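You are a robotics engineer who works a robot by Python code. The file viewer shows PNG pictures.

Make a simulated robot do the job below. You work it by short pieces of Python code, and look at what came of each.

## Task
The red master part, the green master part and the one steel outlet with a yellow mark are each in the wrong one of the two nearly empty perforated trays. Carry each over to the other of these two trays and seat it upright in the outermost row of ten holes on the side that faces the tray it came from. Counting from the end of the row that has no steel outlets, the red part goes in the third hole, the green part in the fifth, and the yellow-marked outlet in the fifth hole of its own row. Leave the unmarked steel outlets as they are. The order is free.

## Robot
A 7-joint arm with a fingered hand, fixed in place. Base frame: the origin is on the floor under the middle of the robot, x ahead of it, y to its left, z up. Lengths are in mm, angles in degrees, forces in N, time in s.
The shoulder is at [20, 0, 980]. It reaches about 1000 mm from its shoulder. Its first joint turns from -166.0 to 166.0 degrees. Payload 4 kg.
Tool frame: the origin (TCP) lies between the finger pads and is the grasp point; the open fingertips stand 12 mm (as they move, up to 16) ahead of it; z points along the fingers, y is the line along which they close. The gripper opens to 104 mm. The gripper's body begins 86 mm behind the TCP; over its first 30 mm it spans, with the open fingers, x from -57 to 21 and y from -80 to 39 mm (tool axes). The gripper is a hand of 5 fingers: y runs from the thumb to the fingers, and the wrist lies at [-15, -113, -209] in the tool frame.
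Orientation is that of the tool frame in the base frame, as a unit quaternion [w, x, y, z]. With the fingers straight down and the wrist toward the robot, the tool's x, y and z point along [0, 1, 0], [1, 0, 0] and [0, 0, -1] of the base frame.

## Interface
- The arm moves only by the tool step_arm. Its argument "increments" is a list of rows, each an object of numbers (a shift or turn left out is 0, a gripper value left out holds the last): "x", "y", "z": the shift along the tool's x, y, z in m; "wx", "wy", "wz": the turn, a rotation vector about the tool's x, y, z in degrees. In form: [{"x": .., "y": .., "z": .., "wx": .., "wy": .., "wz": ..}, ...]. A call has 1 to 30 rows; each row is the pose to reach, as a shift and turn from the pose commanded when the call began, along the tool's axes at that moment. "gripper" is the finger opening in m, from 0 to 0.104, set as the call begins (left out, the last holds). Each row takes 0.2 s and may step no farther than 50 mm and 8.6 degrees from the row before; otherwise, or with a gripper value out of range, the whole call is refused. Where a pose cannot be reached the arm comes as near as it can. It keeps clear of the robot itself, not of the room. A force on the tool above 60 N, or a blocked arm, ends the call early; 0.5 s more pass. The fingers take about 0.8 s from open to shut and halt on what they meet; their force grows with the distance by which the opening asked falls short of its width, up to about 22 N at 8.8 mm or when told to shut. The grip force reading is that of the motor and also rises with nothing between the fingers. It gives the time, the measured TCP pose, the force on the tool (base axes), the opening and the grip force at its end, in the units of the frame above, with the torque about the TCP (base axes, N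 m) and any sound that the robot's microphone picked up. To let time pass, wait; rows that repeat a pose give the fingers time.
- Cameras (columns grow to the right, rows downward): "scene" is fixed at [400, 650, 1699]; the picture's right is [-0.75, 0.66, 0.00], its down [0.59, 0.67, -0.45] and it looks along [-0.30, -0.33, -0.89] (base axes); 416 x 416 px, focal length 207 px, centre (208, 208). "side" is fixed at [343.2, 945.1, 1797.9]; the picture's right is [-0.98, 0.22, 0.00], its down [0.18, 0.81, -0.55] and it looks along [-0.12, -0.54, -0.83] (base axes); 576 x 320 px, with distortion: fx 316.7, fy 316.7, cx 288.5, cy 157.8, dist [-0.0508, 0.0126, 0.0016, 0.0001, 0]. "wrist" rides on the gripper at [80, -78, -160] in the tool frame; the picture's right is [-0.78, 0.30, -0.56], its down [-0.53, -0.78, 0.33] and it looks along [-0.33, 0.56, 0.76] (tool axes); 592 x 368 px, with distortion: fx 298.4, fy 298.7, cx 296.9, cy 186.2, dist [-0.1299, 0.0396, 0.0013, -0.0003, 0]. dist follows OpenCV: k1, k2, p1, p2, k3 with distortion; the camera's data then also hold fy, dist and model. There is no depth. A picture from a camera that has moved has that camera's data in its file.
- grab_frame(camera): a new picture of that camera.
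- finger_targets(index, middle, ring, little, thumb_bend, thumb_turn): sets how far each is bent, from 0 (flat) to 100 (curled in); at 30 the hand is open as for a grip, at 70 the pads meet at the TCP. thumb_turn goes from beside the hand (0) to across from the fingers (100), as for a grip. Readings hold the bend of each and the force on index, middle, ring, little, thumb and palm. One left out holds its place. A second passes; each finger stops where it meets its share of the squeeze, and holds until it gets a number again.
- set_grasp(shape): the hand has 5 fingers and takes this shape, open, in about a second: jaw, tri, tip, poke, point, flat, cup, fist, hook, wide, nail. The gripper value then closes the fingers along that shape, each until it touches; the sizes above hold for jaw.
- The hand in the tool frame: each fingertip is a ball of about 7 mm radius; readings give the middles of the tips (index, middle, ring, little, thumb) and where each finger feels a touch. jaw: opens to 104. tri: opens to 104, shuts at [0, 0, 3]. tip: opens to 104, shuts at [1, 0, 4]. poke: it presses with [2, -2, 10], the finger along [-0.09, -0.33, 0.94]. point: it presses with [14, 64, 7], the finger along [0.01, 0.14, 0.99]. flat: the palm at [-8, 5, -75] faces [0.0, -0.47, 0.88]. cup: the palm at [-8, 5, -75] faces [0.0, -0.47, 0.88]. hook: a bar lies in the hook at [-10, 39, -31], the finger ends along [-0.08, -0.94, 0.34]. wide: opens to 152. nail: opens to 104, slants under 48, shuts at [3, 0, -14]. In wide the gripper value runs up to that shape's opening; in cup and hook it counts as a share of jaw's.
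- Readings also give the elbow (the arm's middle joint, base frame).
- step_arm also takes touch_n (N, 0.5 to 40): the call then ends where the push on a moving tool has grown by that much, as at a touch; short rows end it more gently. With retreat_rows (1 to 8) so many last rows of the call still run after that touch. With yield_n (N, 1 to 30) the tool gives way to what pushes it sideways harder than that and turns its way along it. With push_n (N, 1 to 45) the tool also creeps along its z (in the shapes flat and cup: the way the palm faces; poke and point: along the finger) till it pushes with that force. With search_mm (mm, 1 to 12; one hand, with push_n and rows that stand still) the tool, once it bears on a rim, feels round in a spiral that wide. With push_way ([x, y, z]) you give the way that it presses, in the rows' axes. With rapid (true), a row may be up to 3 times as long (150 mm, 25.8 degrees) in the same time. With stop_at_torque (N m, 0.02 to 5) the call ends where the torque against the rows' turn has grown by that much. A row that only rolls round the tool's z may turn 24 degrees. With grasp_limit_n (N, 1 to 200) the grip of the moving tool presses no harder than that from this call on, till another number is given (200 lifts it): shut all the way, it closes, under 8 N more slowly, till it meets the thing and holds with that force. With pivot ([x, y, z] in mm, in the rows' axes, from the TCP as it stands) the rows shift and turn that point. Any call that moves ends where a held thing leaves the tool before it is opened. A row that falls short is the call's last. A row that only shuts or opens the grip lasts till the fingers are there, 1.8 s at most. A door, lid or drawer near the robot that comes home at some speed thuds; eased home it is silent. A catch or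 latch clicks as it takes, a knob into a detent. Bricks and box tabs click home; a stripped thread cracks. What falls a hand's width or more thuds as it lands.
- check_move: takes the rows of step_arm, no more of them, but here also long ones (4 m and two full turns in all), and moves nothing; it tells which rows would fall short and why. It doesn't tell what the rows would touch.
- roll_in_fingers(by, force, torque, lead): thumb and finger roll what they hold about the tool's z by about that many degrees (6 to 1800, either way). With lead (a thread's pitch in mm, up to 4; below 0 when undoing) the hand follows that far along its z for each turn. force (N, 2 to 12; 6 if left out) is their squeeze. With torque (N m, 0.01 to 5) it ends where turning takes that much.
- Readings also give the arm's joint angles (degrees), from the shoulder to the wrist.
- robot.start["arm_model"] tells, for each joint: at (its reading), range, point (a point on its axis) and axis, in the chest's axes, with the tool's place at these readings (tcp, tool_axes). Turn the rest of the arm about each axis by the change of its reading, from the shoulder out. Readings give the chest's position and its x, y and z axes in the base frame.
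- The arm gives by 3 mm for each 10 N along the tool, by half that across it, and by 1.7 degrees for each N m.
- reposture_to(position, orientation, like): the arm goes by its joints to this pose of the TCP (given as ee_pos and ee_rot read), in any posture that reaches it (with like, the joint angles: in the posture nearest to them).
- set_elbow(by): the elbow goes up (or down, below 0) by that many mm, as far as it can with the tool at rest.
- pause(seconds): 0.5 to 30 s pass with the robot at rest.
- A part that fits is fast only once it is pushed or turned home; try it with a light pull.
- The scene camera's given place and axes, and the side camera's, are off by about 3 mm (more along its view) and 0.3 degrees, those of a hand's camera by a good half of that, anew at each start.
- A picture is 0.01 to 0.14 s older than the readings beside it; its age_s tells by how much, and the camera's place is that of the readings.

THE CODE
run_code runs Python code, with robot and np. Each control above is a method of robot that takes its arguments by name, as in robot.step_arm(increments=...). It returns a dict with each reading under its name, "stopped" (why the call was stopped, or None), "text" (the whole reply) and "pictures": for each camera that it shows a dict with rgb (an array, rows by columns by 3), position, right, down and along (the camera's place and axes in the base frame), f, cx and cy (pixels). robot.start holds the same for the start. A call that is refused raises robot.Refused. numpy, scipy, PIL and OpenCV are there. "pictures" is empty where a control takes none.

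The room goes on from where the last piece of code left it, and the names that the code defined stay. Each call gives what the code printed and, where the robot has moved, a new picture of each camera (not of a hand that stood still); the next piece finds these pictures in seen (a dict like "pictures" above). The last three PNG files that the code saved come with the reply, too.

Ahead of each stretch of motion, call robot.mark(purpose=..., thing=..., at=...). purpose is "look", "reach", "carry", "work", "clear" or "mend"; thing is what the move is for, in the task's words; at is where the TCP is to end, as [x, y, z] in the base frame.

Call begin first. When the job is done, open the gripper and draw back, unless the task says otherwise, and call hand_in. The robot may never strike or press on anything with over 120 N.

Request:
begin()

```text
The code runs in /workdir/runs/start0.
time_s: 0.0
ee_pos: [-100.5, 339.1, 1133.1]
ee_rot: [-0.001, 0.707, 0.707, -0.001]
contact_force: [0.2, 0.0, -0.6]
ft_torque: [0.01, 0.0, 0.02]
finger_gap: 103.4
gripper_force: 0.1
shape: jaw
bend: [30.0, 30.0, 30.0, 30.0, 30.0, 97.0]
finger forces: [0.0, 0.1, 0.0, 0.0, 0.0, 0.1]
fingertips: [[6.6, 57.4, 3.0], [-10.4, 59.1, 4.2], [-26.8, 59.4, -0.3], [-43.3, 56.6, -18.6], [0.6, -58.7, 1.9]]
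joint angles: [-126.3, 3.0, -0.4, 89.4, -30.9, 108.6, 121.4]
elbow: [6.7, 17.0, 1359.7]
chest position: [0.4, -1.0, 979.4]
chest axes: [[1.0, -0.0002, 0.0], [0.0002, 1.0, 0.0], [0.0, 0.0, 1.0]]
at 0 s; pictures: scene, wrist, side
```

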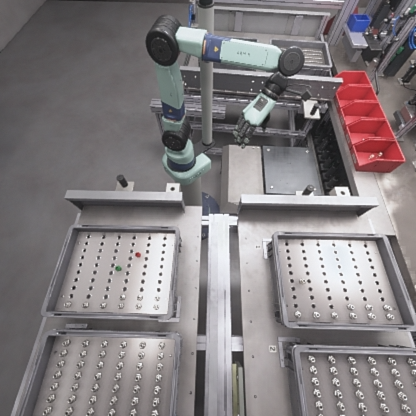

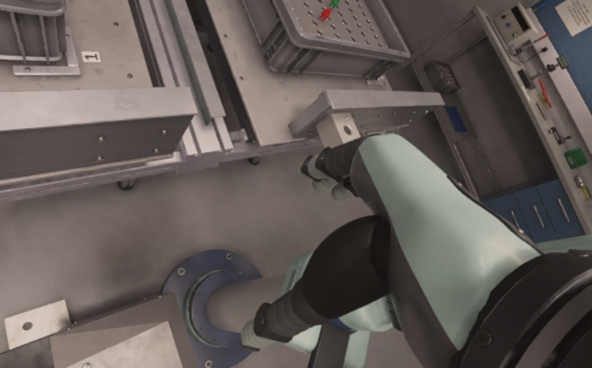

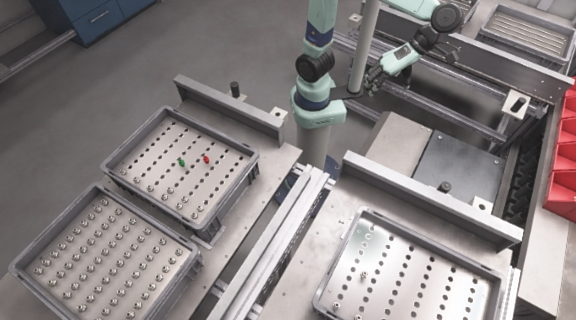

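```python
import numpy as np, cv2
from PIL import Image
S=robot.start
print(S.keys())
for k,v in S['pictures'].items():
    print(k,{a:(b if a!='rgb' else b.shape) for a,b in v.items()})
print(S['arm_model'])
print(S['text'])
def save(name,img,box=None,s=3):
    if box: img=img[box[1]:box[3],box[0]:box[2]]
    Image.fromarray(cv2.resize(img,None,fx=s,fy=s,interpolation=cv2.INTER_CUBIC)).save(name)
P=S['pictures']
save('a.png',P['scene']['rgb'],(30,190,230,350),6)
save('b.png',P['scene']['rgb'],(230,190,416,350),6)
save('c.png',P['side']['rgb'],None,2.5)
```

```text
dict_keys(['stopped', 'text', 'time_s', 'ee_pos', 'ee_rot', 'contact_force', 'ft_torque', 'finger_gap', 'gripper_force', 'shape', 'bend', 'finger forces', 'fingertips', 'joint angles', 'elbow', 'chest position', 'chest axes', 'pictures', 'arm_model'])
scene {'position': array([ 400.,  650., 1699.]), 'right': array([-0.7491,  0.6625,  0.    ]), 'down': array([ 0.5928,  0.6703, -0.4464]), 'along': array([-0.2958, -0.3344, -0.8948]), 'f': 207.1, 'cx': 208.0, 'cy': 208.0, 'age_s': 0.045, 'rgb': (416, 416, 3)}
wrist {'position': array([-180.4,  418.2, 1294.3]), 'right': array([ 0.2951, -0.7767,  0.5564]), 'down': array([-0.7769, -0.534 , -0.3334]), 'along': array([ 0.5561, -0.3339, -0.7611]), 'f': 298.4, 'cx': 296.9, 'cy': 186.2, 'fy': 298.7, 'dist': array([-0.1299,  0.0396,  0.0013, -0.0003,  0.    ]), 'model': 'radial', 'age_s': 0.046, 'rgb': (368, 592, 3)}
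side {'position': array([ 343.2,  945.1, 1797.9]), 'right': array([-0.9753,  0.2207,  0.    ]), 'down': array([ 0.1838,  0.812 , -0.554 ]), 'along': array([-0.1223, -0.5403, -0.8325]), 'f': 316.7, 'cx': 288.5, 'cy': 157.8, 'fy': 316.7, 'dist': array([-0.0508,  0.0126,  0.0016,  0.0001,  0.    ]), 'model': 'radial', 'age_s': 0.093, 'rgb': (320, 576, 3)}
{'at': [-126.31, 3.05, -0.39, 89.4, -30.92, 108.59, 121.41], 'range': [[-164.0, 164.0], [-84.0, 118.0], [-147.0, 147.0], [2.0, 152.0], [-164.0, 164.0], [-115.0, 115.0], [-172.0, 172.0]], 'point': [[20.0, 0.0, -190.0], [20.0, 0.0, 0.0], [16.4, 4.9, 113.8], [8.0, 16.3, 379.5], [-63.2, 114.7, 374.3], [-214.7, 323.7, 363.2], [-172.6, 323.7, 307.3]], 'axis': [[0.0, 0.0, -1.0], [-0.8058, -0.5922, 0.0], [-0.0315, 0.0428, 0.9986], [-0.8098, -0.5867, -0.0004], [-0.5861, 0.8091, -0.0428], [-0.6817, -0.521, -0.5137], [0.6019, -0.0001, -0.7986]], 'slides': [False, False, False, False, False, False, False], 'tcp': [-101.2, 338.7, 154.0], 'tool_axes': [[0.0002, 1.0, -0.0001], [1.0, -0.0002, 0.0001], [0.0001, -0.0001, -1.0]]}
time_s: 0.0
ee_pos: [-100.5, 339.1, 1133.1]
ee_rot: [-0.001, 0.707, 0.707, -0.001]
contact_force: [0.2, 0.0, -0.6]
ft_torque: [0.01, 0.0, 0.02]
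finger_gap: 103.4
gripper_force: 0.1
shape: jaw
bend: [30.0, 30.0, 30.0, 30.0, 30.0, 97.0]
finger forces: [0.0, 0.1, 0.0, 0.0, 0.0, 0.1]
fingertips: [[6.6, 57.4, 3.0], [-10.4, 59.1, 4.2], [-26.8, 59.4, -0.3], [-43.3, 56.6, -18.6], [0.6, -58.7, 1.9]]
joint angles: [-126.3, 3.0, -0.4, 89.4, -30.9, 108.6, 121.4]
elbow: [6.7, 17.0, 1359.7]
chest position: [0.4, -1.0, 979.4]
chest axes: [[1.0, -0.0002, 0.0], [0.0002, 1.0, 0.0], [0.0, 0.0, 1.0]]
at 0 s; pictures: a.png, b.png, c.png
```

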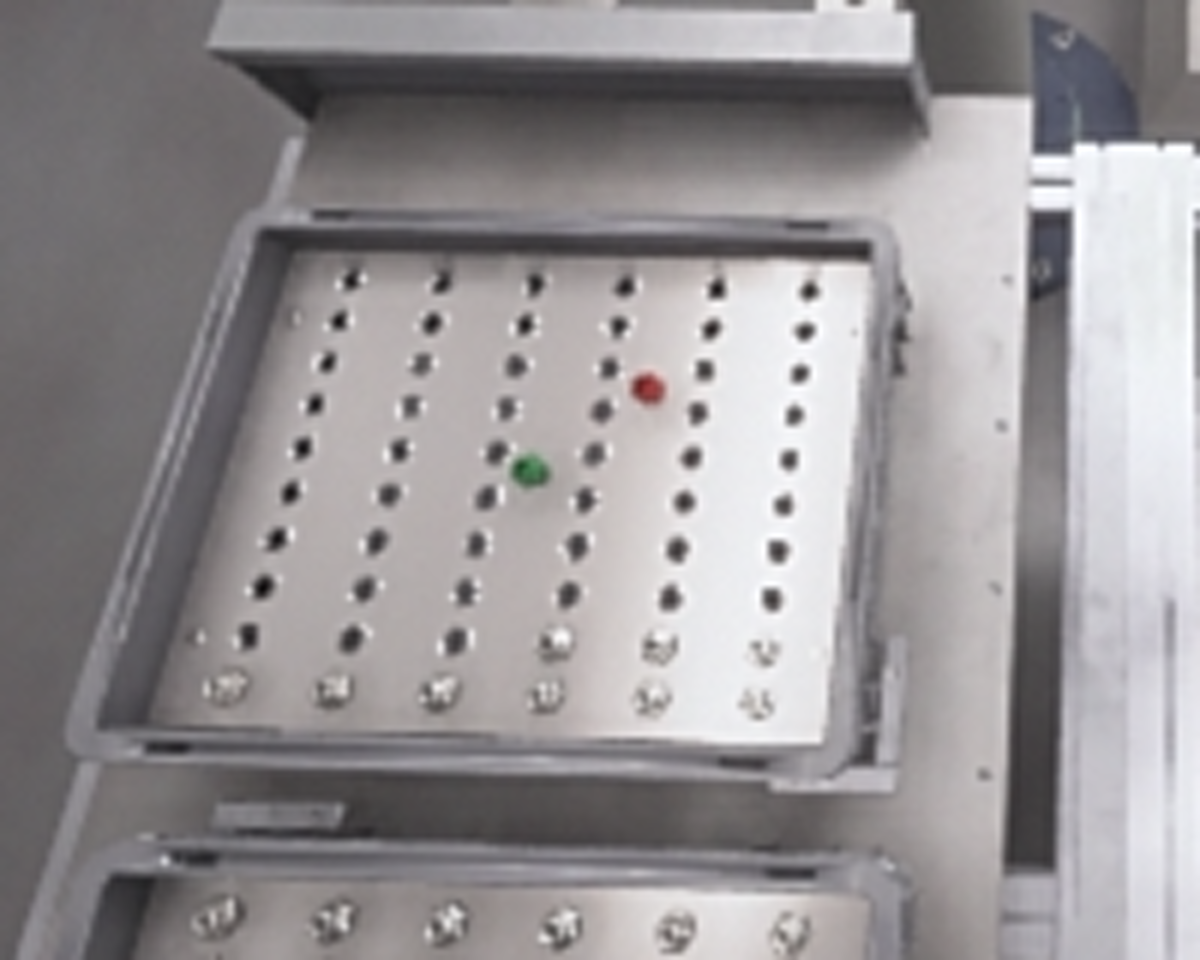

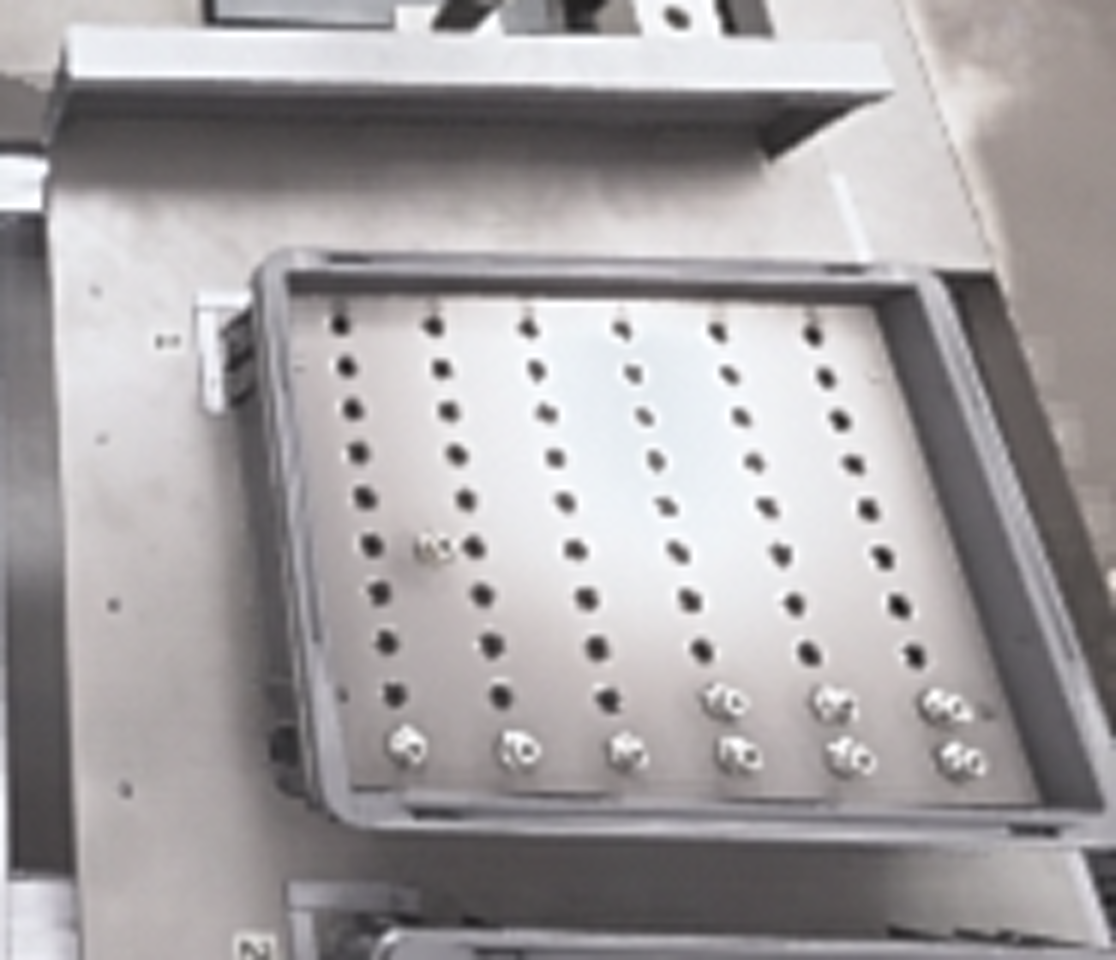

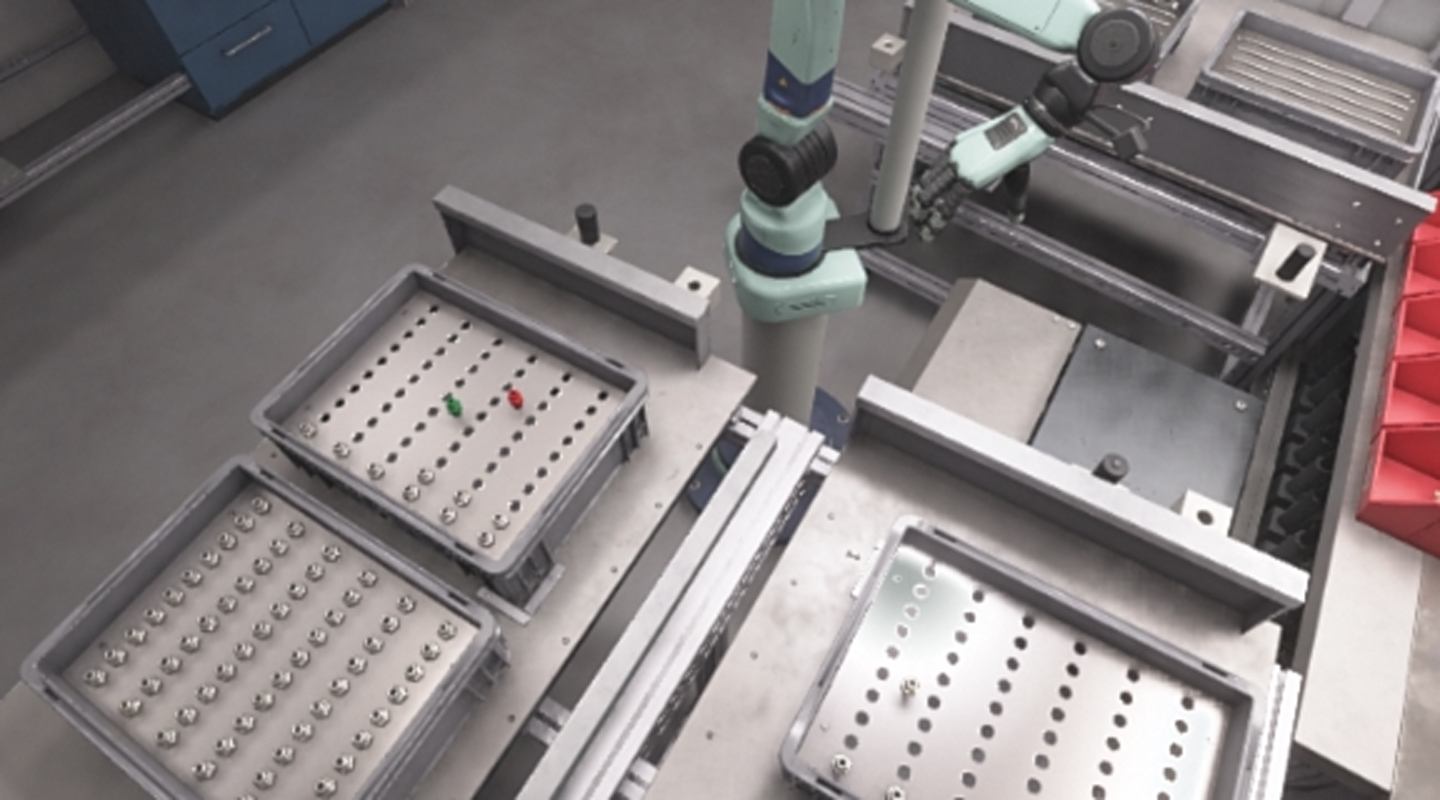

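```python
def grab(cam,n=6):
    ims=[];
    for i in range(n):
        r=robot.grab_frame(camera=cam); p=r['pictures'][cam]; ims.append(p['rgb'].astype(np.float32))
    p=dict(p); p['rgb']=np.clip(np.mean(ims,0),0,255).round().astype(np.uint8); return p
sc0=grab('scene',8); sd0=grab('side',8); w0=grab('wrist',6)
save('a.png',sd0['rgb'],(95,95,270,245),7)
save('b.png',sd0['rgb'],(305,200,515,320),6)
save('c.png',w0['rgb'],(240,0,420,90),7)
```

```text
at 0 s; pictures: a.png, b.png, c.png
```

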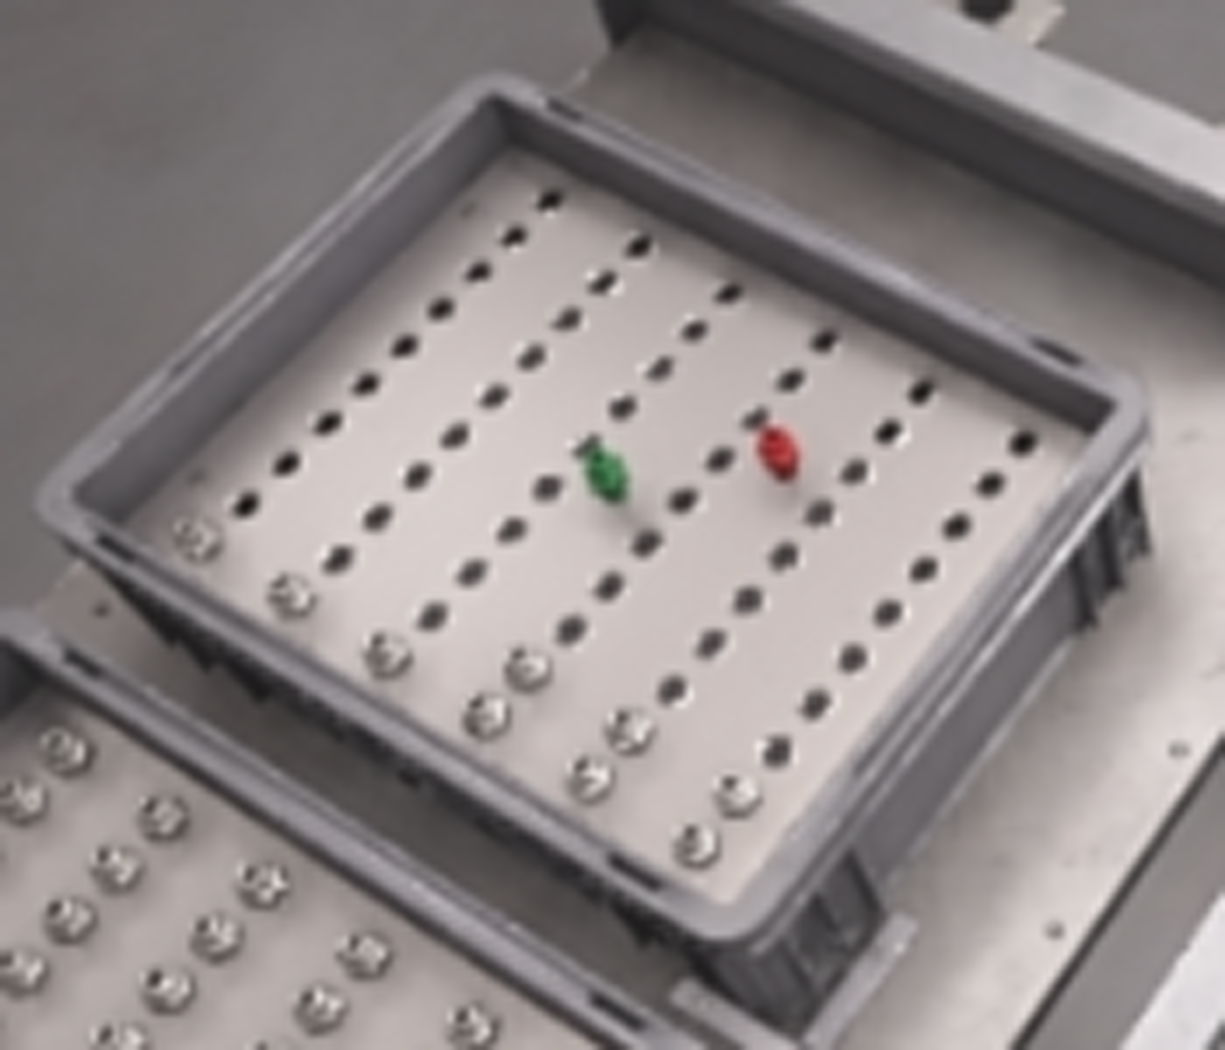

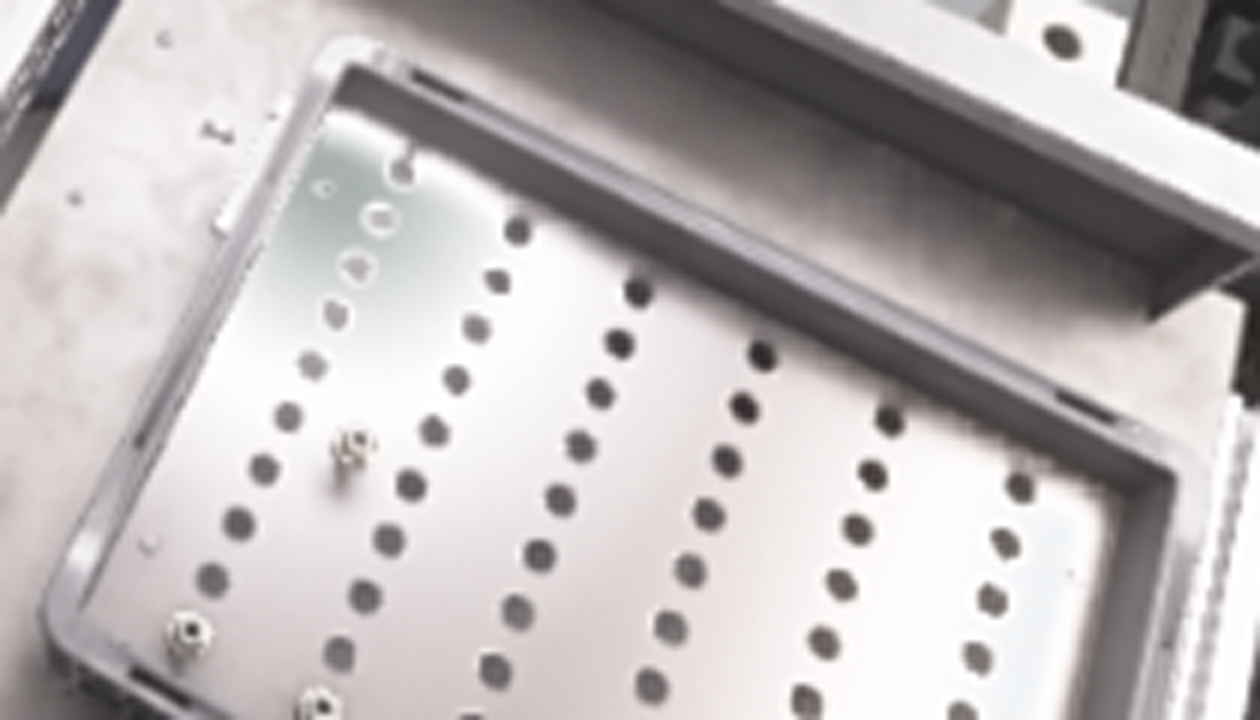

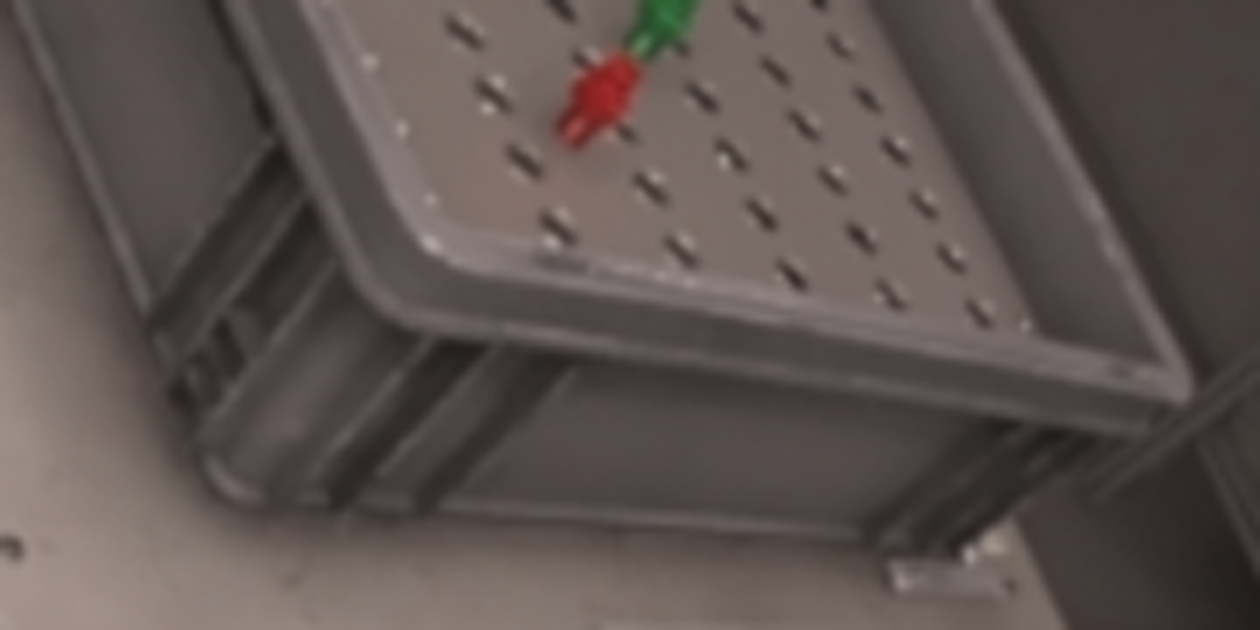

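```python
from scipy.optimize import least_squares
from scipy.spatial.transform import Rotation as Rot
def camR(p):
    R=np.array([p['right'],p['down'],p['along']],float)
    U,_,Vt=np.linalg.svd(R); return U@Vt
def proj(p,X):
    X=np.atleast_2d(X).astype(float); c=(X-p['position'])@camR(p).T
    x=c[:,0]/c[:,2]; y=c[:,1]/c[:,2]
    if 'dist' in p:
        k1,k2,p1,p2,k3=p['dist']; r2=x*x+y*y; rad=1+k1*r2+k2*r2*r2+k3*r2**3
        x,y=x*rad+2*p1*x*y+p2*(r2+2*x*x), y*rad+p1*(r2+2*y*y)+2*p2*x*y
    return np.c_[p['f']*x+p['cx'],p.get('fy',p['f'])*y+p['cy']]
def ray(p,uv):
    uv=np.atleast_2d(uv).astype(float)
    K=np.array([[p['f'],0,p['cx']],[0,p.get('fy',p['f']),p['cy']],[0,0,1]])
    n=cv2.undistortPointsIter(uv.reshape(-1,1,2),K,np.array(p.get('dist',np.zeros(5)),float),None,None,(3,100,1e-9)).reshape(-1,2)
    d=np.c_[n,np.ones(len(n))]@camR(p); return d/np.linalg.norm(d,axis=1)[:,None]
def onz(p,uv,z):
    d=ray(p,uv); t=(z-p['position'][2])/d[:,2]; return p['position']+d*t[:,None]
def tri(obs):
    A=np.zeros((3,3));b=np.zeros(3)
    for p,uv in obs:
        d=ray(p,uv)[0]; M=np.eye(3)-np.outer(d,d); A+=M; b+=M@p['position']
    X=np.linalg.solve(A,b); return X,[np.round(proj(p,X)[0]-uv,2) for p,uv in obs]
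def crop2(uv,box,s): return (np.array(uv,float)+0.5)/s-0.5+np.array(box[:2])
# corner holes
A_sc={(0,0):(809,290),(5,0):(351,279),(5,8):(247,637),(0,7):(772,598)}
A_sd={(0,0):(1022,442),(5,0):(550,200),(5,8):(245,505),(0,7):(776,751)}
for k in A_sc: print('A',k,tri([(sc0,crop2(A_sc[k],(30,190),6)),(sd0,crop2(A_sd[k],(95,95),7))]))
B_sc={(0,0):(340,324),(5,0):(812,333),(0,8):(395,694),(5,3):(853,464)}
B_sd={(0,0):(402,170),(5,0):(1020,487),(0,8):(212,579),(5,3):(977,657)}
for k in B_sc: print('B',k,tri([(sc0,crop2(B_sc[k],(230,190),6)),(sd0,crop2(B_sd[k],(305,200),6))]))
print('red',tri([(sc0,crop2((648,388),(30,190),6)),(sd0,crop2((778,453),(95,95),7)),(w0,crop2((603,97),(240,0),7))]))
print('green',tri([(sc0,crop2((530,470),(30,190),6)),(sd0,crop2((606,475),(95,95),7)),(w0,crop2((665,12),(240,0),7))]))
print('yel',tri([(sc0,crop2((433,547),(230,190),6)),(sd0,crop2((352,447),(305,200),6))]))
```

```text
A (0, 0) (array([364.06801624, 356.42230055, 947.30165121]), [array([-0.83,  1.22]), array([ 1.48, -0.81])])
A (5, 0) (array([579.42981993, 148.98561266, 934.84320355]), [array([-1.07,  0.89]), array([ 1.36, -0.33])])
A (5, 8) (array([723.9186604 , 304.15521465, 933.65335331]), [array([-1.4 ,  0.97]), array([ 1.53, -0.1 ])])
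A (0, 7) (array([488.13227861, 488.15605498, 942.84321897]), [array([-1.17,  1.43]), array([ 1.87, -0.67])])
B (0, 0) (array([ 38.1643016 , 675.55316858, 951.13078135]), [array([-0.57,  1.24]), array([ 1.38, -1.15])])
B (5, 0) (array([-176.72493527,  872.95010806,  947.58080432]), [array([-0.68,  1.46]), array([ 1.71, -1.52])])
B (0, 8) (array([179.22123883, 827.76310029, 949.54856814]), [array([-0.74,  1.59]), array([ 1.85, -1.25])])
B (5, 3) (array([-122.7977117 ,  930.57011978,  947.44963   ]), [array([-0.66,  1.43]), array([ 1.71, -1.44])])
red (array([469.92979118, 361.69941325, 984.99436794]), [array([-0.12,  2.14]), array([ 1.21, -1.48]), array([0.63, 0.61])])
green (array([544.64657904, 357.78085662, 986.14151181]), [array([-0.18,  2.29]), array([ 1.32, -1.38]), array([0.77, 0.64])])
yel (array([107.12436635, 792.11632142, 962.82723405]), [array([-0.71,  1.53]), array([ 1.76, -1.31])])
at 0 s; pictures: none, as the robot has not moved
```

```python
def refine(img,uv,r=3.2,it=4):
    g=img.astype(np.float32).mean(2); u,v=uv
    for _ in range(it):
        x0,y0=int(round(u)),int(round(v)); R=int(np.ceil(r))+2
        if x0-R<0 or y0-R<0 or x0+R>=g.shape[1] or y0+R>=g.shape[0]: return None
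        yy,xx=np.mgrid[y0-R:y0+R+1,x0-R:x0+R+1]; pt=g[y0-R:y0+R+1,x0-R:x0+R+1]
        d=np.hypot(xx-u,yy-v); bg=np.median(pt[(d>r)&(d<r+2)])
        w=np.clip(bg-pt,0,None)*(d<=r+0.3); w=np.clip(w-0.25*w.max(),0,None)
        if w.sum()<=0: return None
        u,v=(w*xx).sum()/w.sum(),(w*yy).sum()/w.sum()
    return np.array([u,v])
def Hfit(d,box,s):
    k=np.array(list(d.keys()),np.float32); v=np.array([crop2(x,box,s) for x in d.values()],np.float32)
    return cv2.findHomography(k,v)[0]
occA={(i,9) for i in range(6)}|{(0,8),(1,8),(2,8)}
occB={(i,9) for i in range(6)}|{(3,8),(4,8),(5,8)}
B_sd2=dict(B_sd); 
OBS=[] # cam, tray, i, j, uv
for cam,p,tr,d,box,s,occ in [('scene',sc0,'A',A_sc,(30,190),6,occA),('side',sd0,'A',A_sd,(95,95),7,occA),('scene',sc0,'B',B_sc,(230,190),6,occB),('side',sd0,'B',B_sd,(305,200),6,occB)]:
    d=dict(d)
    if cam=='scene' and tr=='B': d[(5,7)]=(915,656); d[(0,4)]=(365,497)
    if cam=='side' and tr=='B': d[(2,7)]=(495,670); d[(2,0)]=(638,291)
    H=Hfit(d,box,s)
    for i in range(6):
        for j in range(10):
            if (i,j) in occ: continue
            q=H@[i,j,1]; uv=refine(p['rgb'],q[:2]/q[2],r=3.0 if cam=='scene' else 3.5)
            if uv is not None and np.linalg.norm(uv-q[:2]/q[2])<2.5: OBS.append((cam,tr,i,j,uv))
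print(len(OBS))
def adj(p,d):
    q=dict(p); R=camR(p)@Rot.from_rotvec(np.radians(d[3:6])).as_matrix().T
    q['position']=p['position']+d[:3]; q['right'],q['down'],q['along']=R; return q
def gridpt(g,tr,i,j):
    x,y,z,th,pu,pv=g; t=np.radians(th); v=np.array([np.cos(t),np.sin(t),0]); u=np.array([-np.sin(t),np.cos(t),0])
    i=np.asarray(i,float)[...,None]; j=np.asarray(j,float)[...,None]
    return np.array([x,y,z])+(-1 if tr=='A' else 1)*i*pu*u+j*pv*v
def res(x,off):
    cams={'scene':adj(sc0,x[0:6]),'side':adj(sd0,x[6:12])}
    G={'A':np.r_[x[12:16],x[20:22]],'B':np.r_[x[16:20],x[20:22]]}
    r=[]
    for c in cams:
        for tr in G:
            o=[a for a in OBS if a[0]==c and a[1]==tr]
            X=gridpt(G[tr],tr,[a[2] for a in o],[a[3] for a in o])
            r.append(((proj(cams[c],X)-off-np.array([a[4] for a in o]))/0.25).ravel())
    r.append(x[:12]/np.tile([3,3,4,.3,.3,.3],2)); r.append([(x[14]-x[18])/1.0])
    return np.concatenate(r)
for off in (0,0.5):
    x0=np.r_[np.zeros(12),364,356,945,47,38,675,948,47,60,26]
    o=least_squares(res,x0,args=(off,),loss='soft_l1'); print(off,o.cost,np.round(o.x,2)); print(np.sqrt(np.diag(np.linalg.inv(o.jac.T@o.jac))).round(2))
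```

```text
191
0 68.22075284096182 [ 2.9800e+00  5.2000e-01 -3.0000e-01  1.7000e-01 -4.3000e-01 -1.1000e-01
 -2.9800e+00 -5.2000e-01  3.0000e-01  2.0000e-02 -1.1000e-01 -1.0000e-02
  3.6704e+02  3.5805e+02  9.4658e+02  4.7000e+01  4.1120e+01  6.7732e+02
  9.4696e+02  4.7010e+01  5.8120e+01  2.6040e+01]
[ 3.81  3.02  3.04  0.13  0.12  0.22  3.81  3.02  3.04  0.13  0.12  0.22
  4.14  7.31 13.    0.23  6.42  3.44 12.98  0.23  0.91  0.41]
0.5 68.02986990366563 [ 2.7100e+00  4.8000e-01 -2.5000e-01  1.6000e-01 -4.2000e-01 -1.1000e-01
 -2.7100e+00 -4.8000e-01  2.5000e-01  0.0000e+00 -1.4000e-01 -0.0000e+00
  3.6656e+02  3.6145e+02  9.4882e+02  4.6990e+01  4.1850e+01  6.7936e+02
  9.4910e+02  4.6990e+01  5.7900e+01  2.5930e+01]
[ 3.59  3.01  3.03  0.13  0.12  0.22  3.59  3.01  3.03  0.13  0.12  0.22
  3.94  7.22 12.89  0.23  6.26  3.4  12.88  0.23  0.9   0.4 ]
at 0 s; pictures: none, as the robot has not moved
```

```python
x=o.x; GA=np.r_[x[12:16],x[20:22]]; GB=np.r_[x[16:20],x[20:22]]
def overlay(p,pts,name,box=None,s=3,labels=None,col=(0,255,255)):
    img=p['rgb']
    if box is None: box=(0,0,img.shape[1],img.shape[0])
    im=cv2.resize(img[box[1]:box[3],box[0]:box[2]],None,fx=s,fy=s,interpolation=cv2.INTER_CUBIC).copy()
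    pts=np.atleast_2d(pts)
    c=(pts-p['position'])@camR(p).T
    for n,uv in enumerate(proj(p,pts)):
        if c[n,2]<=0 or abs(c[n,0]/c[n,2])>1.4 or abs(c[n,1]/c[n,2])>1.0: continue
        q=((uv-np.array(box[:2])+0.5)*s-0.5); q=tuple(int(round(a)) for a in q)
        cv2.drawMarker(im,q,col,cv2.MARKER_CROSS,8,1)
        if labels: cv2.putText(im,labels[n],(q[0]+5,q[1]-4),cv2.FONT_HERSHEY_SIMPLEX,0.4,col,1)
    Image.fromarray(im).save(name)
IJ=[(i,j) for i in range(6) for j in range(10)]
II,JJ=np.array(IJ).T
overlay(w0,gridpt(GA,'A',II,JJ),'a.png',(240,0,420,90),7,[f'{i}{j}' for i,j in IJ])
save('b.png',w0['rgb'],None,2.5)
```

```text
at 0 s; pictures: a.png, b.png
```

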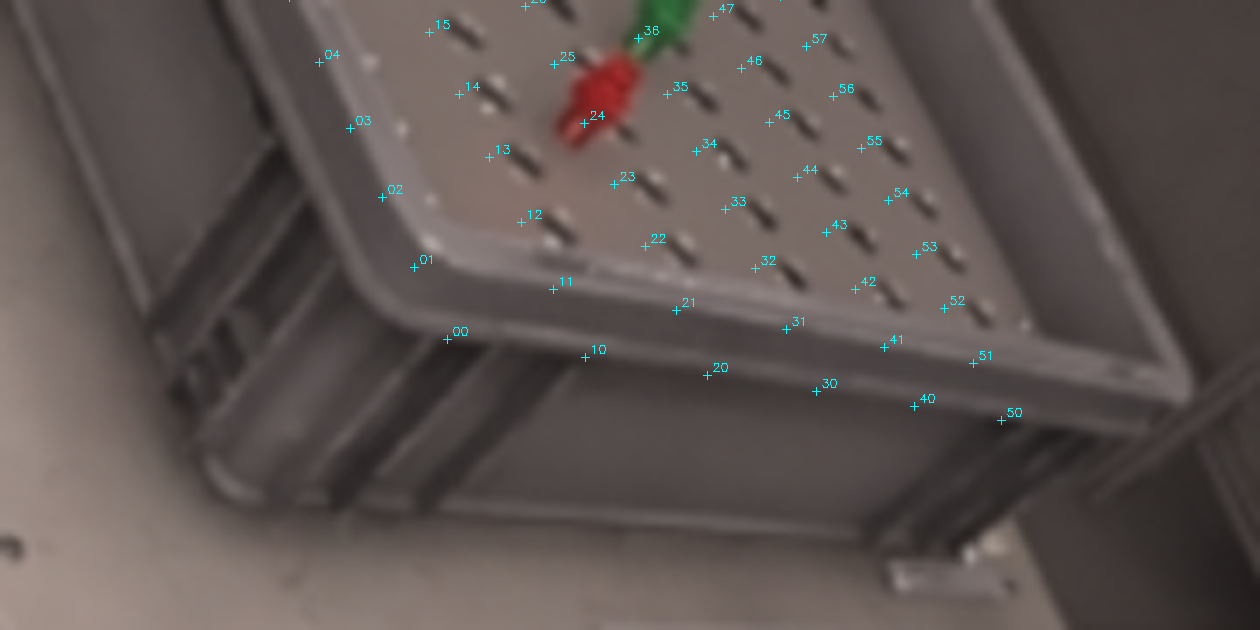

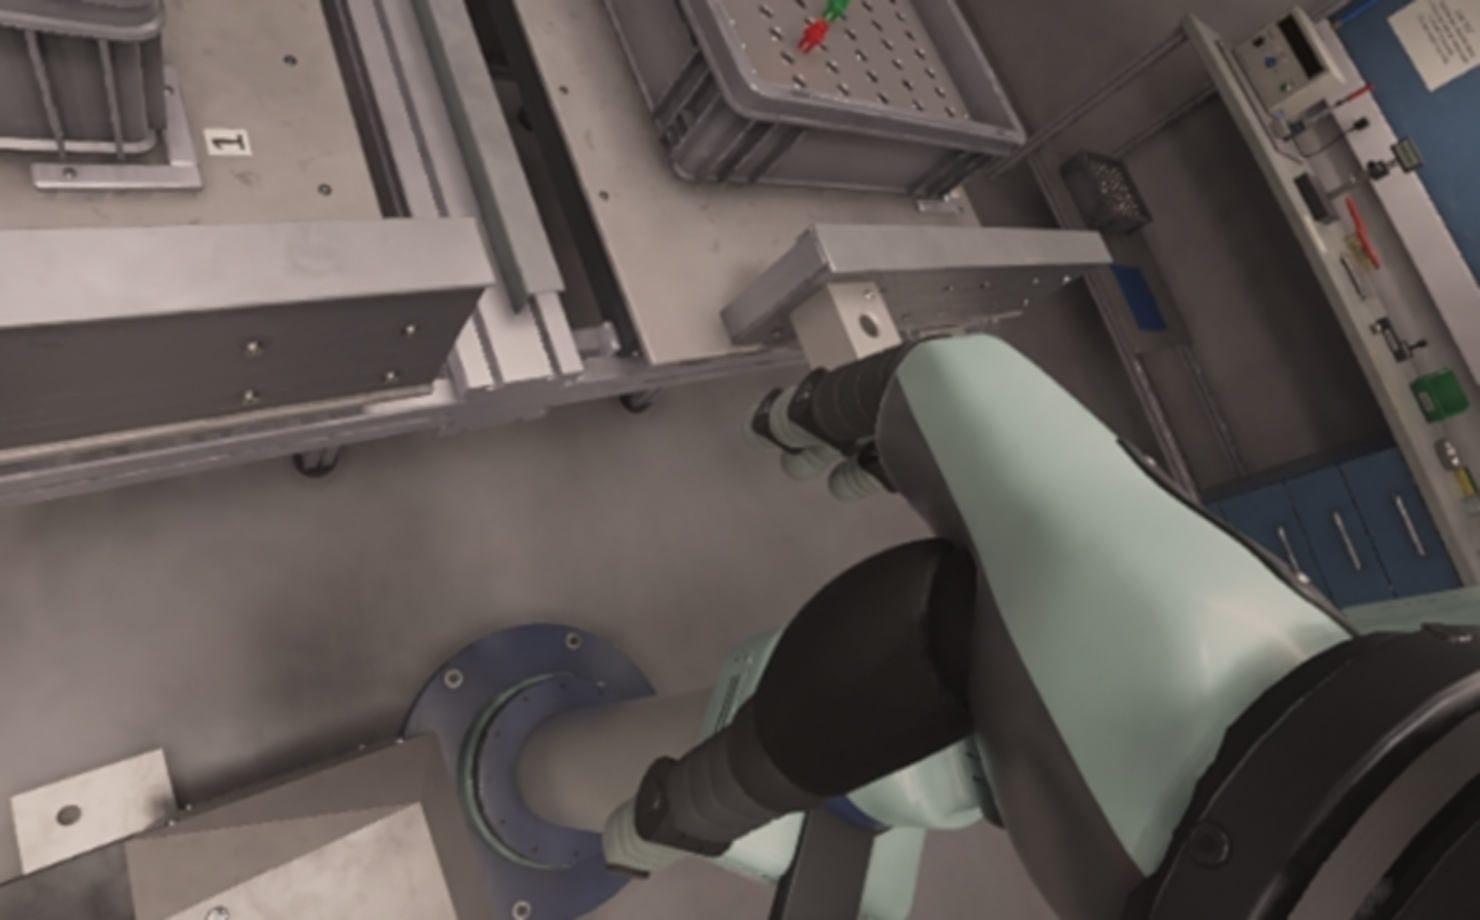

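```python
W0={(1,2):(556,228),(1,3):(524,161),(1,4):(492,95),(1,5):(464,31),(2,2):(682,250),(2,3):(651,187),(3,2):(791,273),(3,3):(762,213),(3,4):(731,157),(3,5):(701,96),(4,2):(890,295),(4,3):(862,237),(4,4):(833,178),(4,5):(805,125),(4,6):(776,72),(5,2):(980,312),(5,3):(951,258),(5,4):(924,203),(5,5):(897,150),(5,6):(867,98)}
def res2(x,off):
    r=res(x[:22],off); w=adj(w0,x[22:28]); G=np.r_[x[12:16],x[20:22]]
    k=np.array(list(W0.keys())); uv=np.array([crop2(a,(240,0),7) for a in W0.values()])
    return np.r_[r,((proj(w,gridpt(G,'A',k[:,0],k[:,1]))-off-uv)/0.4).ravel(),x[22:28]/[2,2,2,.2,.2,.2]]
for off in (0,0.5):
    o=least_squares(res2,np.r_[x[:22],np.zeros(6)],args=(off,),loss='soft_l1'); print(off,o.cost,np.round(o.x,2).tolist()); print(np.sqrt(np.diag(np.linalg.inv(o.jac.T@o.jac))).round(2)[12:22])
x=o.x; GA=np.r_[x[12:16],x[20:22]]; GB=np.r_[x[16:20],x[20:22]]
def sh(p): q=dict(p); q['cx']-=0.5; q['cy']-=0.5; return q
SC=sh(adj(sc0,x[:6])); SD=sh(adj(sd0,x[6:12])); WW=sh(adj(w0,x[22:28]))
print('red',tri([(SC,crop2((648,388),(30,190),6)),(SD,crop2((778,453),(95,95),7)),(WW,crop2((603,97),(240,0),7))]))
print('red foot',onz(WW,crop2((571,136),(240,0),7),GA[2]),'top',tri([(SD,crop2((771,434),(95,95),7)),(WW,crop2((627,64),(240,0),7))]))
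print('green',tri([(SC,crop2((530,470),(30,190),6)),(SD,crop2((606,475),(95,95),7)),(WW,crop2((665,12),(240,0),7))]))
print('green foot',onz(WW,crop2((637,52),(240,0),7),GA[2]))
print('yel',tri([(SC,crop2((433,547),(230,190),6)),(SD,crop2((352,447),(305,200),6))]))
print('rimA near corner',tri([(SC,crop2((885,228),(30,190),6)),(SD,crop2((1135,392),(95,95),7)),(WW,crop2((415,285),(240,0),7))]))
print('rimA far corner',tri([(SC,crop2((250,218),(30,190),6)),(SD,crop2((497,80),(95,95),7)),(WW,crop2((1180,388),(240,0),7))]))
print('railB corner',tri([(SC,crop2((66,28),(230,190),6)),(SD,crop2((871,376),(0,0),2.5)),(WW,crop2((492,284),(0,0),2.5))]))
print('railA corner',tri([(SC,crop2((912,14),(30,190),6)),(SD,crop2((711,308),(0,0),2.5)),(WW,crop2((832,273),(0,0),2.5))]))
print('targets',gridpt(GB,'B',0,2),gridpt(GB,'B',0,4),gridpt(GA,'A',0,4))
```

```text
0 74.40759125104677 [1.39, -0.59, 3.03, 0.12, -0.39, -0.24, -3.97, -1.37, 3.37, -0.04, -0.08, -0.14, 364.21, 356.28, 950.17, 46.88, 39.0, 676.25, 950.4, 46.87, 58.12, 26.04, 0.52, 0.89, -1.6, 0.13, 0.39, 0.19]
[3.   2.78 4.66 0.2  2.71 2.23 4.75 0.21 0.35 0.15]
0.5 75.57492990251632 [1.52, -1.73, 3.38, 0.09, -0.37, -0.22, -3.75, -1.33, 4.02, -0.07, -0.1, -0.11, 363.94, 357.04, 949.54, 46.89, 38.42, 676.92, 949.65, 46.88, 58.15, 26.05, 0.45, 1.51, -1.84, 0.17, 0.42, 0.32]
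[3.04 3.16 4.87 0.21 2.75 2.42 4.95 0.21 0.37 0.16]
red (array([470.15889339, 361.24954561, 981.05503053]), [array([1.27, 1.3 ]), array([0.22, 0.35]), array([3.37, 0.91])])
red foot [[492.04138149 365.85589288 949.54124343]] top (array([469.12222841, 365.00344527, 994.60643677]), [array([0.7 , 1.58]), array([2.49, 0.04])])
green (array([545.47355041, 357.09598949, 981.98112032]), [array([1.41, 1.47]), array([0.31, 0.53]), array([3.61, 0.9 ])])
green foot [[570.44685322 361.16635317 949.54124343]]
yel (array([108.51739527, 793.35653795, 964.59711786]), [array([-0.04,  0.07]), array([ 0.09, -0.06])])
rimA near corner (array([308.13174238, 377.28847525, 991.4760772 ]), [array([0.82, 0.99]), array([1.1 , 1.66]), array([5.91, 0.87])])
rimA far corner (array([588.77428921, 122.61119688, 999.33627886]), [array([1.94, 1.15]), array([-0.6 ,  0.81]), array([3.64, 0.62])])
railB corner (array([  36.48829265,  437.76686217, 1000.32875538]), [array([1.63, 0.63]), array([-0.49,  0.02]), array([4.98, 1.78])])
railA corner (array([203.89036534, 277.7160895 , 996.08306915]), [array([1.42, 1.81]), array([-0.46, -1.39]), array([2.27, 1.36])])
targets [ 74.02969698 714.94307749 949.65066708] [109.63999156 752.9665541  949.65066708] [435.14263034 433.10556266 949.54124343]
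at 0 s; pictures: none, as the robot has not moved
```

```python
TP=[[('sc',crop2((648,388),(30,190),6)),('sd',crop2((778,453),(95,95),7)),('w',crop2((603,97),(240,0),7))],
[('sc',crop2((530,470),(30,190),6)),('sd',crop2((606,475),(95,95),7)),('w',crop2((665,12),(240,0),7))],
[('sc',crop2((66,28),(230,190),6)),('sd',crop2((871,376),(0,0),2.5)),('w',crop2((492,284),(0,0),2.5))],
[('sc',crop2((168,342),(230,190),6)),('sd',crop2((217,131),(305,200),6)),('w',crop2((228,142),(0,0),2.5))],
[('sc',crop2((101,438),(230,190),6)),('sd',crop2((75,198),(305,200),6)),('w',crop2((290,60),(0,0),2.5))],
[('sc',crop2((96,290),(230,190),6)),('sd',crop2((165,39),(305,200),6)),('w',crop2((325,189),(0,0),2.5))],
]
def res3(x,off,di,dj):
    r=res(x[:22],off); w=adj(w0,x[22:28]); G=np.r_[x[12:16],x[20:22]]
    k=np.array(list(W0.keys())); uv=np.array([crop2(a,(240,0),7) for a in W0.values()])
    C={'sc':adj(sc0,x[:6]),'sd':adj(sd0,x[6:12]),'w':w}; rr=[]
    for n,t in enumerate(TP):
        for c,q in t: rr.append((proj(C[c],x[28+3*n:31+3*n])[0]-off-q)/0.5)
    return np.r_[r,((proj(w,gridpt(G,'A',k[:,0]+di,k[:,1]+dj))-off-uv)/0.4).ravel(),x[22:28]/[2,2,2,.2,.2,.2],np.ravel(rr)]
X0=np.ravel([tri([({'sc':sc0,'sd':sd0,'w':w0}[c],q) for c,q in t])[0] for t in TP])
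sol={}
for off in (0,0.5):
  for dj in (-1,0,1):
    o=least_squares(res3,np.r_[x[:22],np.zeros(6),X0],args=(off,0,dj),loss='soft_l1'); sol[off,dj]=o.x; print(off,dj,round(o.cost,1),np.round(o.x,2).tolist())
```

```text
0 -1 75.6 [0.49, 6.62, 2.18, 0.19, -0.42, -0.21, -3.59, -0.66, 0.56, 0.03, -0.1, -0.1, 364.74, 371.05, 965.79, 46.91, 46.64, 683.68, 966.35, 46.91, 56.83, 25.45, 0.88, -1.05, -0.65, -0.03, 0.09, -0.07, 471.22, 362.17, 982.41, 546.34, 358.14, 983.42, 38.72, 439.38, 1000.14, 101.77, 617.04, 883.89, 181.71, 633.64, 883.45, 112.68, 560.53, 884.16]
0 0 113.9 [-1.14, 0.16, 8.65, 0.09, -0.34, -0.48, -5.48, 0.01, 9.18, -0.04, -0.04, -0.38, 359.75, 355.84, 953.84, 46.68, 35.13, 678.23, 954.73, 46.62, 58.24, 26.1, 2.88, -0.08, -4.45, 0.07, 0.16, 0.09, 466.53, 359.65, 986.34, 542.07, 354.6, 987.79, 31.67, 440.3, 1007.94, 96.37, 614.88, 889.23, 175.97, 632.07, 887.26, 106.91, 559.31, 890.01]
0 1 181.2 [-1.52, -5.54, 15.25, -0.0, -0.28, -0.68, -7.67, 1.46, 18.99, -0.03, -0.06, -0.57, 356.39, 340.46, 939.12, 46.5, 23.56, 673.34, 939.97, 46.41, 59.89, 26.85, 4.74, 0.62, -8.42, 0.27, 0.28, 0.31, 463.54, 356.62, 990.19, 539.66, 351.14, 991.51, 25.6, 441.75, 1013.7, 91.57, 614.32, 892.83, 171.01, 632.09, 889.46, 101.9, 559.55, 893.9]
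0.5 -1 75.0 [0.59, 4.35, 2.64, 0.17, -0.41, -0.22, -3.09, -1.33, 1.21, -0.02, -0.13, -0.11, 364.4, 370.76, 965.14, 46.88, 46.11, 683.52, 965.51, 46.89, 56.87, 25.46, 0.75, -0.58, -0.93, -0.0, 0.12, -0.02, 470.9, 361.84, 981.82, 546.1, 357.74, 982.78, 38.25, 439.4, 999.78, 101.26, 617.1, 883.27, 181.23, 633.68, 882.82, 112.19, 560.54, 883.53]
0.5 0 114.6 [-0.82, -1.17, 9.58, 0.06, -0.32, -0.46, -5.23, 0.16, 10.6, -0.07, -0.07, -0.35, 359.66, 355.95, 952.76, 46.69, 34.25, 678.67, 953.45, 46.63, 58.35, 26.15, 2.29, 0.42, -5.03, 0.11, 0.17, 0.18, 466.59, 359.76, 985.39, 542.31, 354.69, 986.82, 30.94, 440.58, 1007.23, 95.68, 615.45, 888.08, 175.37, 632.68, 886.12, 106.25, 559.74, 888.9]
0.5 1 182.7 [-1.38, -7.6, 16.36, -0.01, -0.27, -0.66, -7.34, 1.34, 20.5, -0.06, -0.08, -0.55, 356.27, 340.18, 937.99, 46.51, 22.61, 673.44, 938.69, 46.42, 60.01, 26.9, 4.02, 0.74, -9.05, 0.31, 0.28, 0.4, 463.59, 356.33, 989.24, 539.91, 350.83, 990.55, 24.76, 441.66, 1012.97, 90.77, 614.51, 891.67, 170.32, 632.34, 888.3, 101.14, 559.61, 892.76]
at 0 s; pictures: none, as the robot has not moved
```

```python
W0={(i,j-1):v for (i,j),v in W0.items()}
x=sol[0.5,-1]; XB=x.copy(); GA=np.r_[x[12:16],x[20:22]]; GB=np.r_[x[16:20],x[20:22]]
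SC=sh(adj(sc0,x[:6])); SD=sh(adj(sd0,x[6:12])); WW=sh(adj(w0,x[22:28]))
print('red',tri([(SC,crop2((648,388),(30,190),6)),(SD,crop2((778,453),(95,95),7)),(WW,crop2((603,97),(240,0),7))]))
print('red foot',onz(WW,crop2((571,136),(240,0),7),GA[2]),'top',tri([(SD,crop2((771,434),(95,95),7)),(WW,crop2((627,64),(240,0),7))]))
print('green',tri([(SC,crop2((530,470),(30,190),6)),(SD,crop2((606,475),(95,95),7)),(WW,crop2((665,12),(240,0),7))]))
print('green foot',onz(WW,crop2((637,52),(240,0),7),GA[2]))
print('yel',tri([(SC,crop2((433,547),(230,190),6)),(SD,crop2((352,447),(305,200),6))]))
print('rimA near corner',tri([(SC,crop2((885,228),(30,190),6)),(SD,crop2((1135,392),(95,95),7)),(WW,crop2((415,285),(240,0),7))]))
print('rimA far corner',tri([(SC,crop2((250,218),(30,190),6)),(SD,crop2((497,80),(95,95),7)),(WW,crop2((1180,388),(240,0),7))]))
print('targets',gridpt(GB,'B',0,2),gridpt(GB,'B',0,4),gridpt(GA,'A',0,4))
def rect(p,c,th,z,half=(450,250),mm=0.7):
    t=np.radians(th); v=np.array([np.cos(t),np.sin(t),0]); u=np.array([-np.sin(t),np.cos(t),0])
    a=np.arange(-half[0],half[0],mm); b=np.arange(-half[1],half[1],mm); A,B=np.meshgrid(a,b)
    X=np.array([c[0],c[1],z])+A.reshape(-1,1)*u+B.reshape(-1,1)*v
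    uv=proj(p,X).astype(np.float32); return cv2.remap(p['rgb'],uv[:,0].reshape(A.shape),uv[:,1].reshape(A.shape),cv2.INTER_CUBIC)
Image.fromarray(rect(SC,(280,600),46.9,1000,(600,250),0.8)).save('a.png')
Image.fromarray(rect(SD,(280,600),46.9,1000,(600,250),0.8)).save('b.png')
im=np.hstack([cv2.resize(a,(480,480),interpolation=cv2.INTER_LANCZOS4) for a in [sd0['rgb'][262:286,352:376],sd0['rgb'][148:172,194:218],w0['rgb'][0:28,312:340]]])
Image.fromarray(im).save('c.png')
```

```text
red (array([470.8686209 , 362.08536249, 981.64170152]), [array([-0.15,  0.05]), array([ 0.04, -0.29]), array([-0.5 , -0.05])])
red foot [[471.98130237 360.74466127 965.13705114]] top (array([471.08319184, 362.16850112, 995.25644562]), [array([0.01, 0.02]), array([0.03, 0.  ])])
green (array([546.10704973, 357.76538943, 982.69299295]), [array([-0.06,  0.12]), array([ 0.06, -0.18]), array([-0.15,  0.02])])
green foot [[548.73124531 355.69134786 965.13705114]]
yel (array([114.55886404, 797.33319617, 980.04259033]), [array([-0.04,  0.07]), array([ 0.09, -0.06])])
rimA near corner (array([309.11152911, 378.44141726, 991.65238969]), [array([-0.54, -0.06]), array([1.03, 1.16]), array([ 1.69, -0.27])])
rimA far corner (array([588.95944432, 122.60400255, 999.35221603]), [array([ 0.67, -0.26]), array([-0.69, -0.04]), array([0.02, 0.04])])
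targets [ 80.91395439 720.70019179 965.51232656] [115.71580961 757.87588157 965.51232656] [434.01454993 445.09648328 965.13705114]
at 0 s; pictures: a.png, b.png, c.png
```

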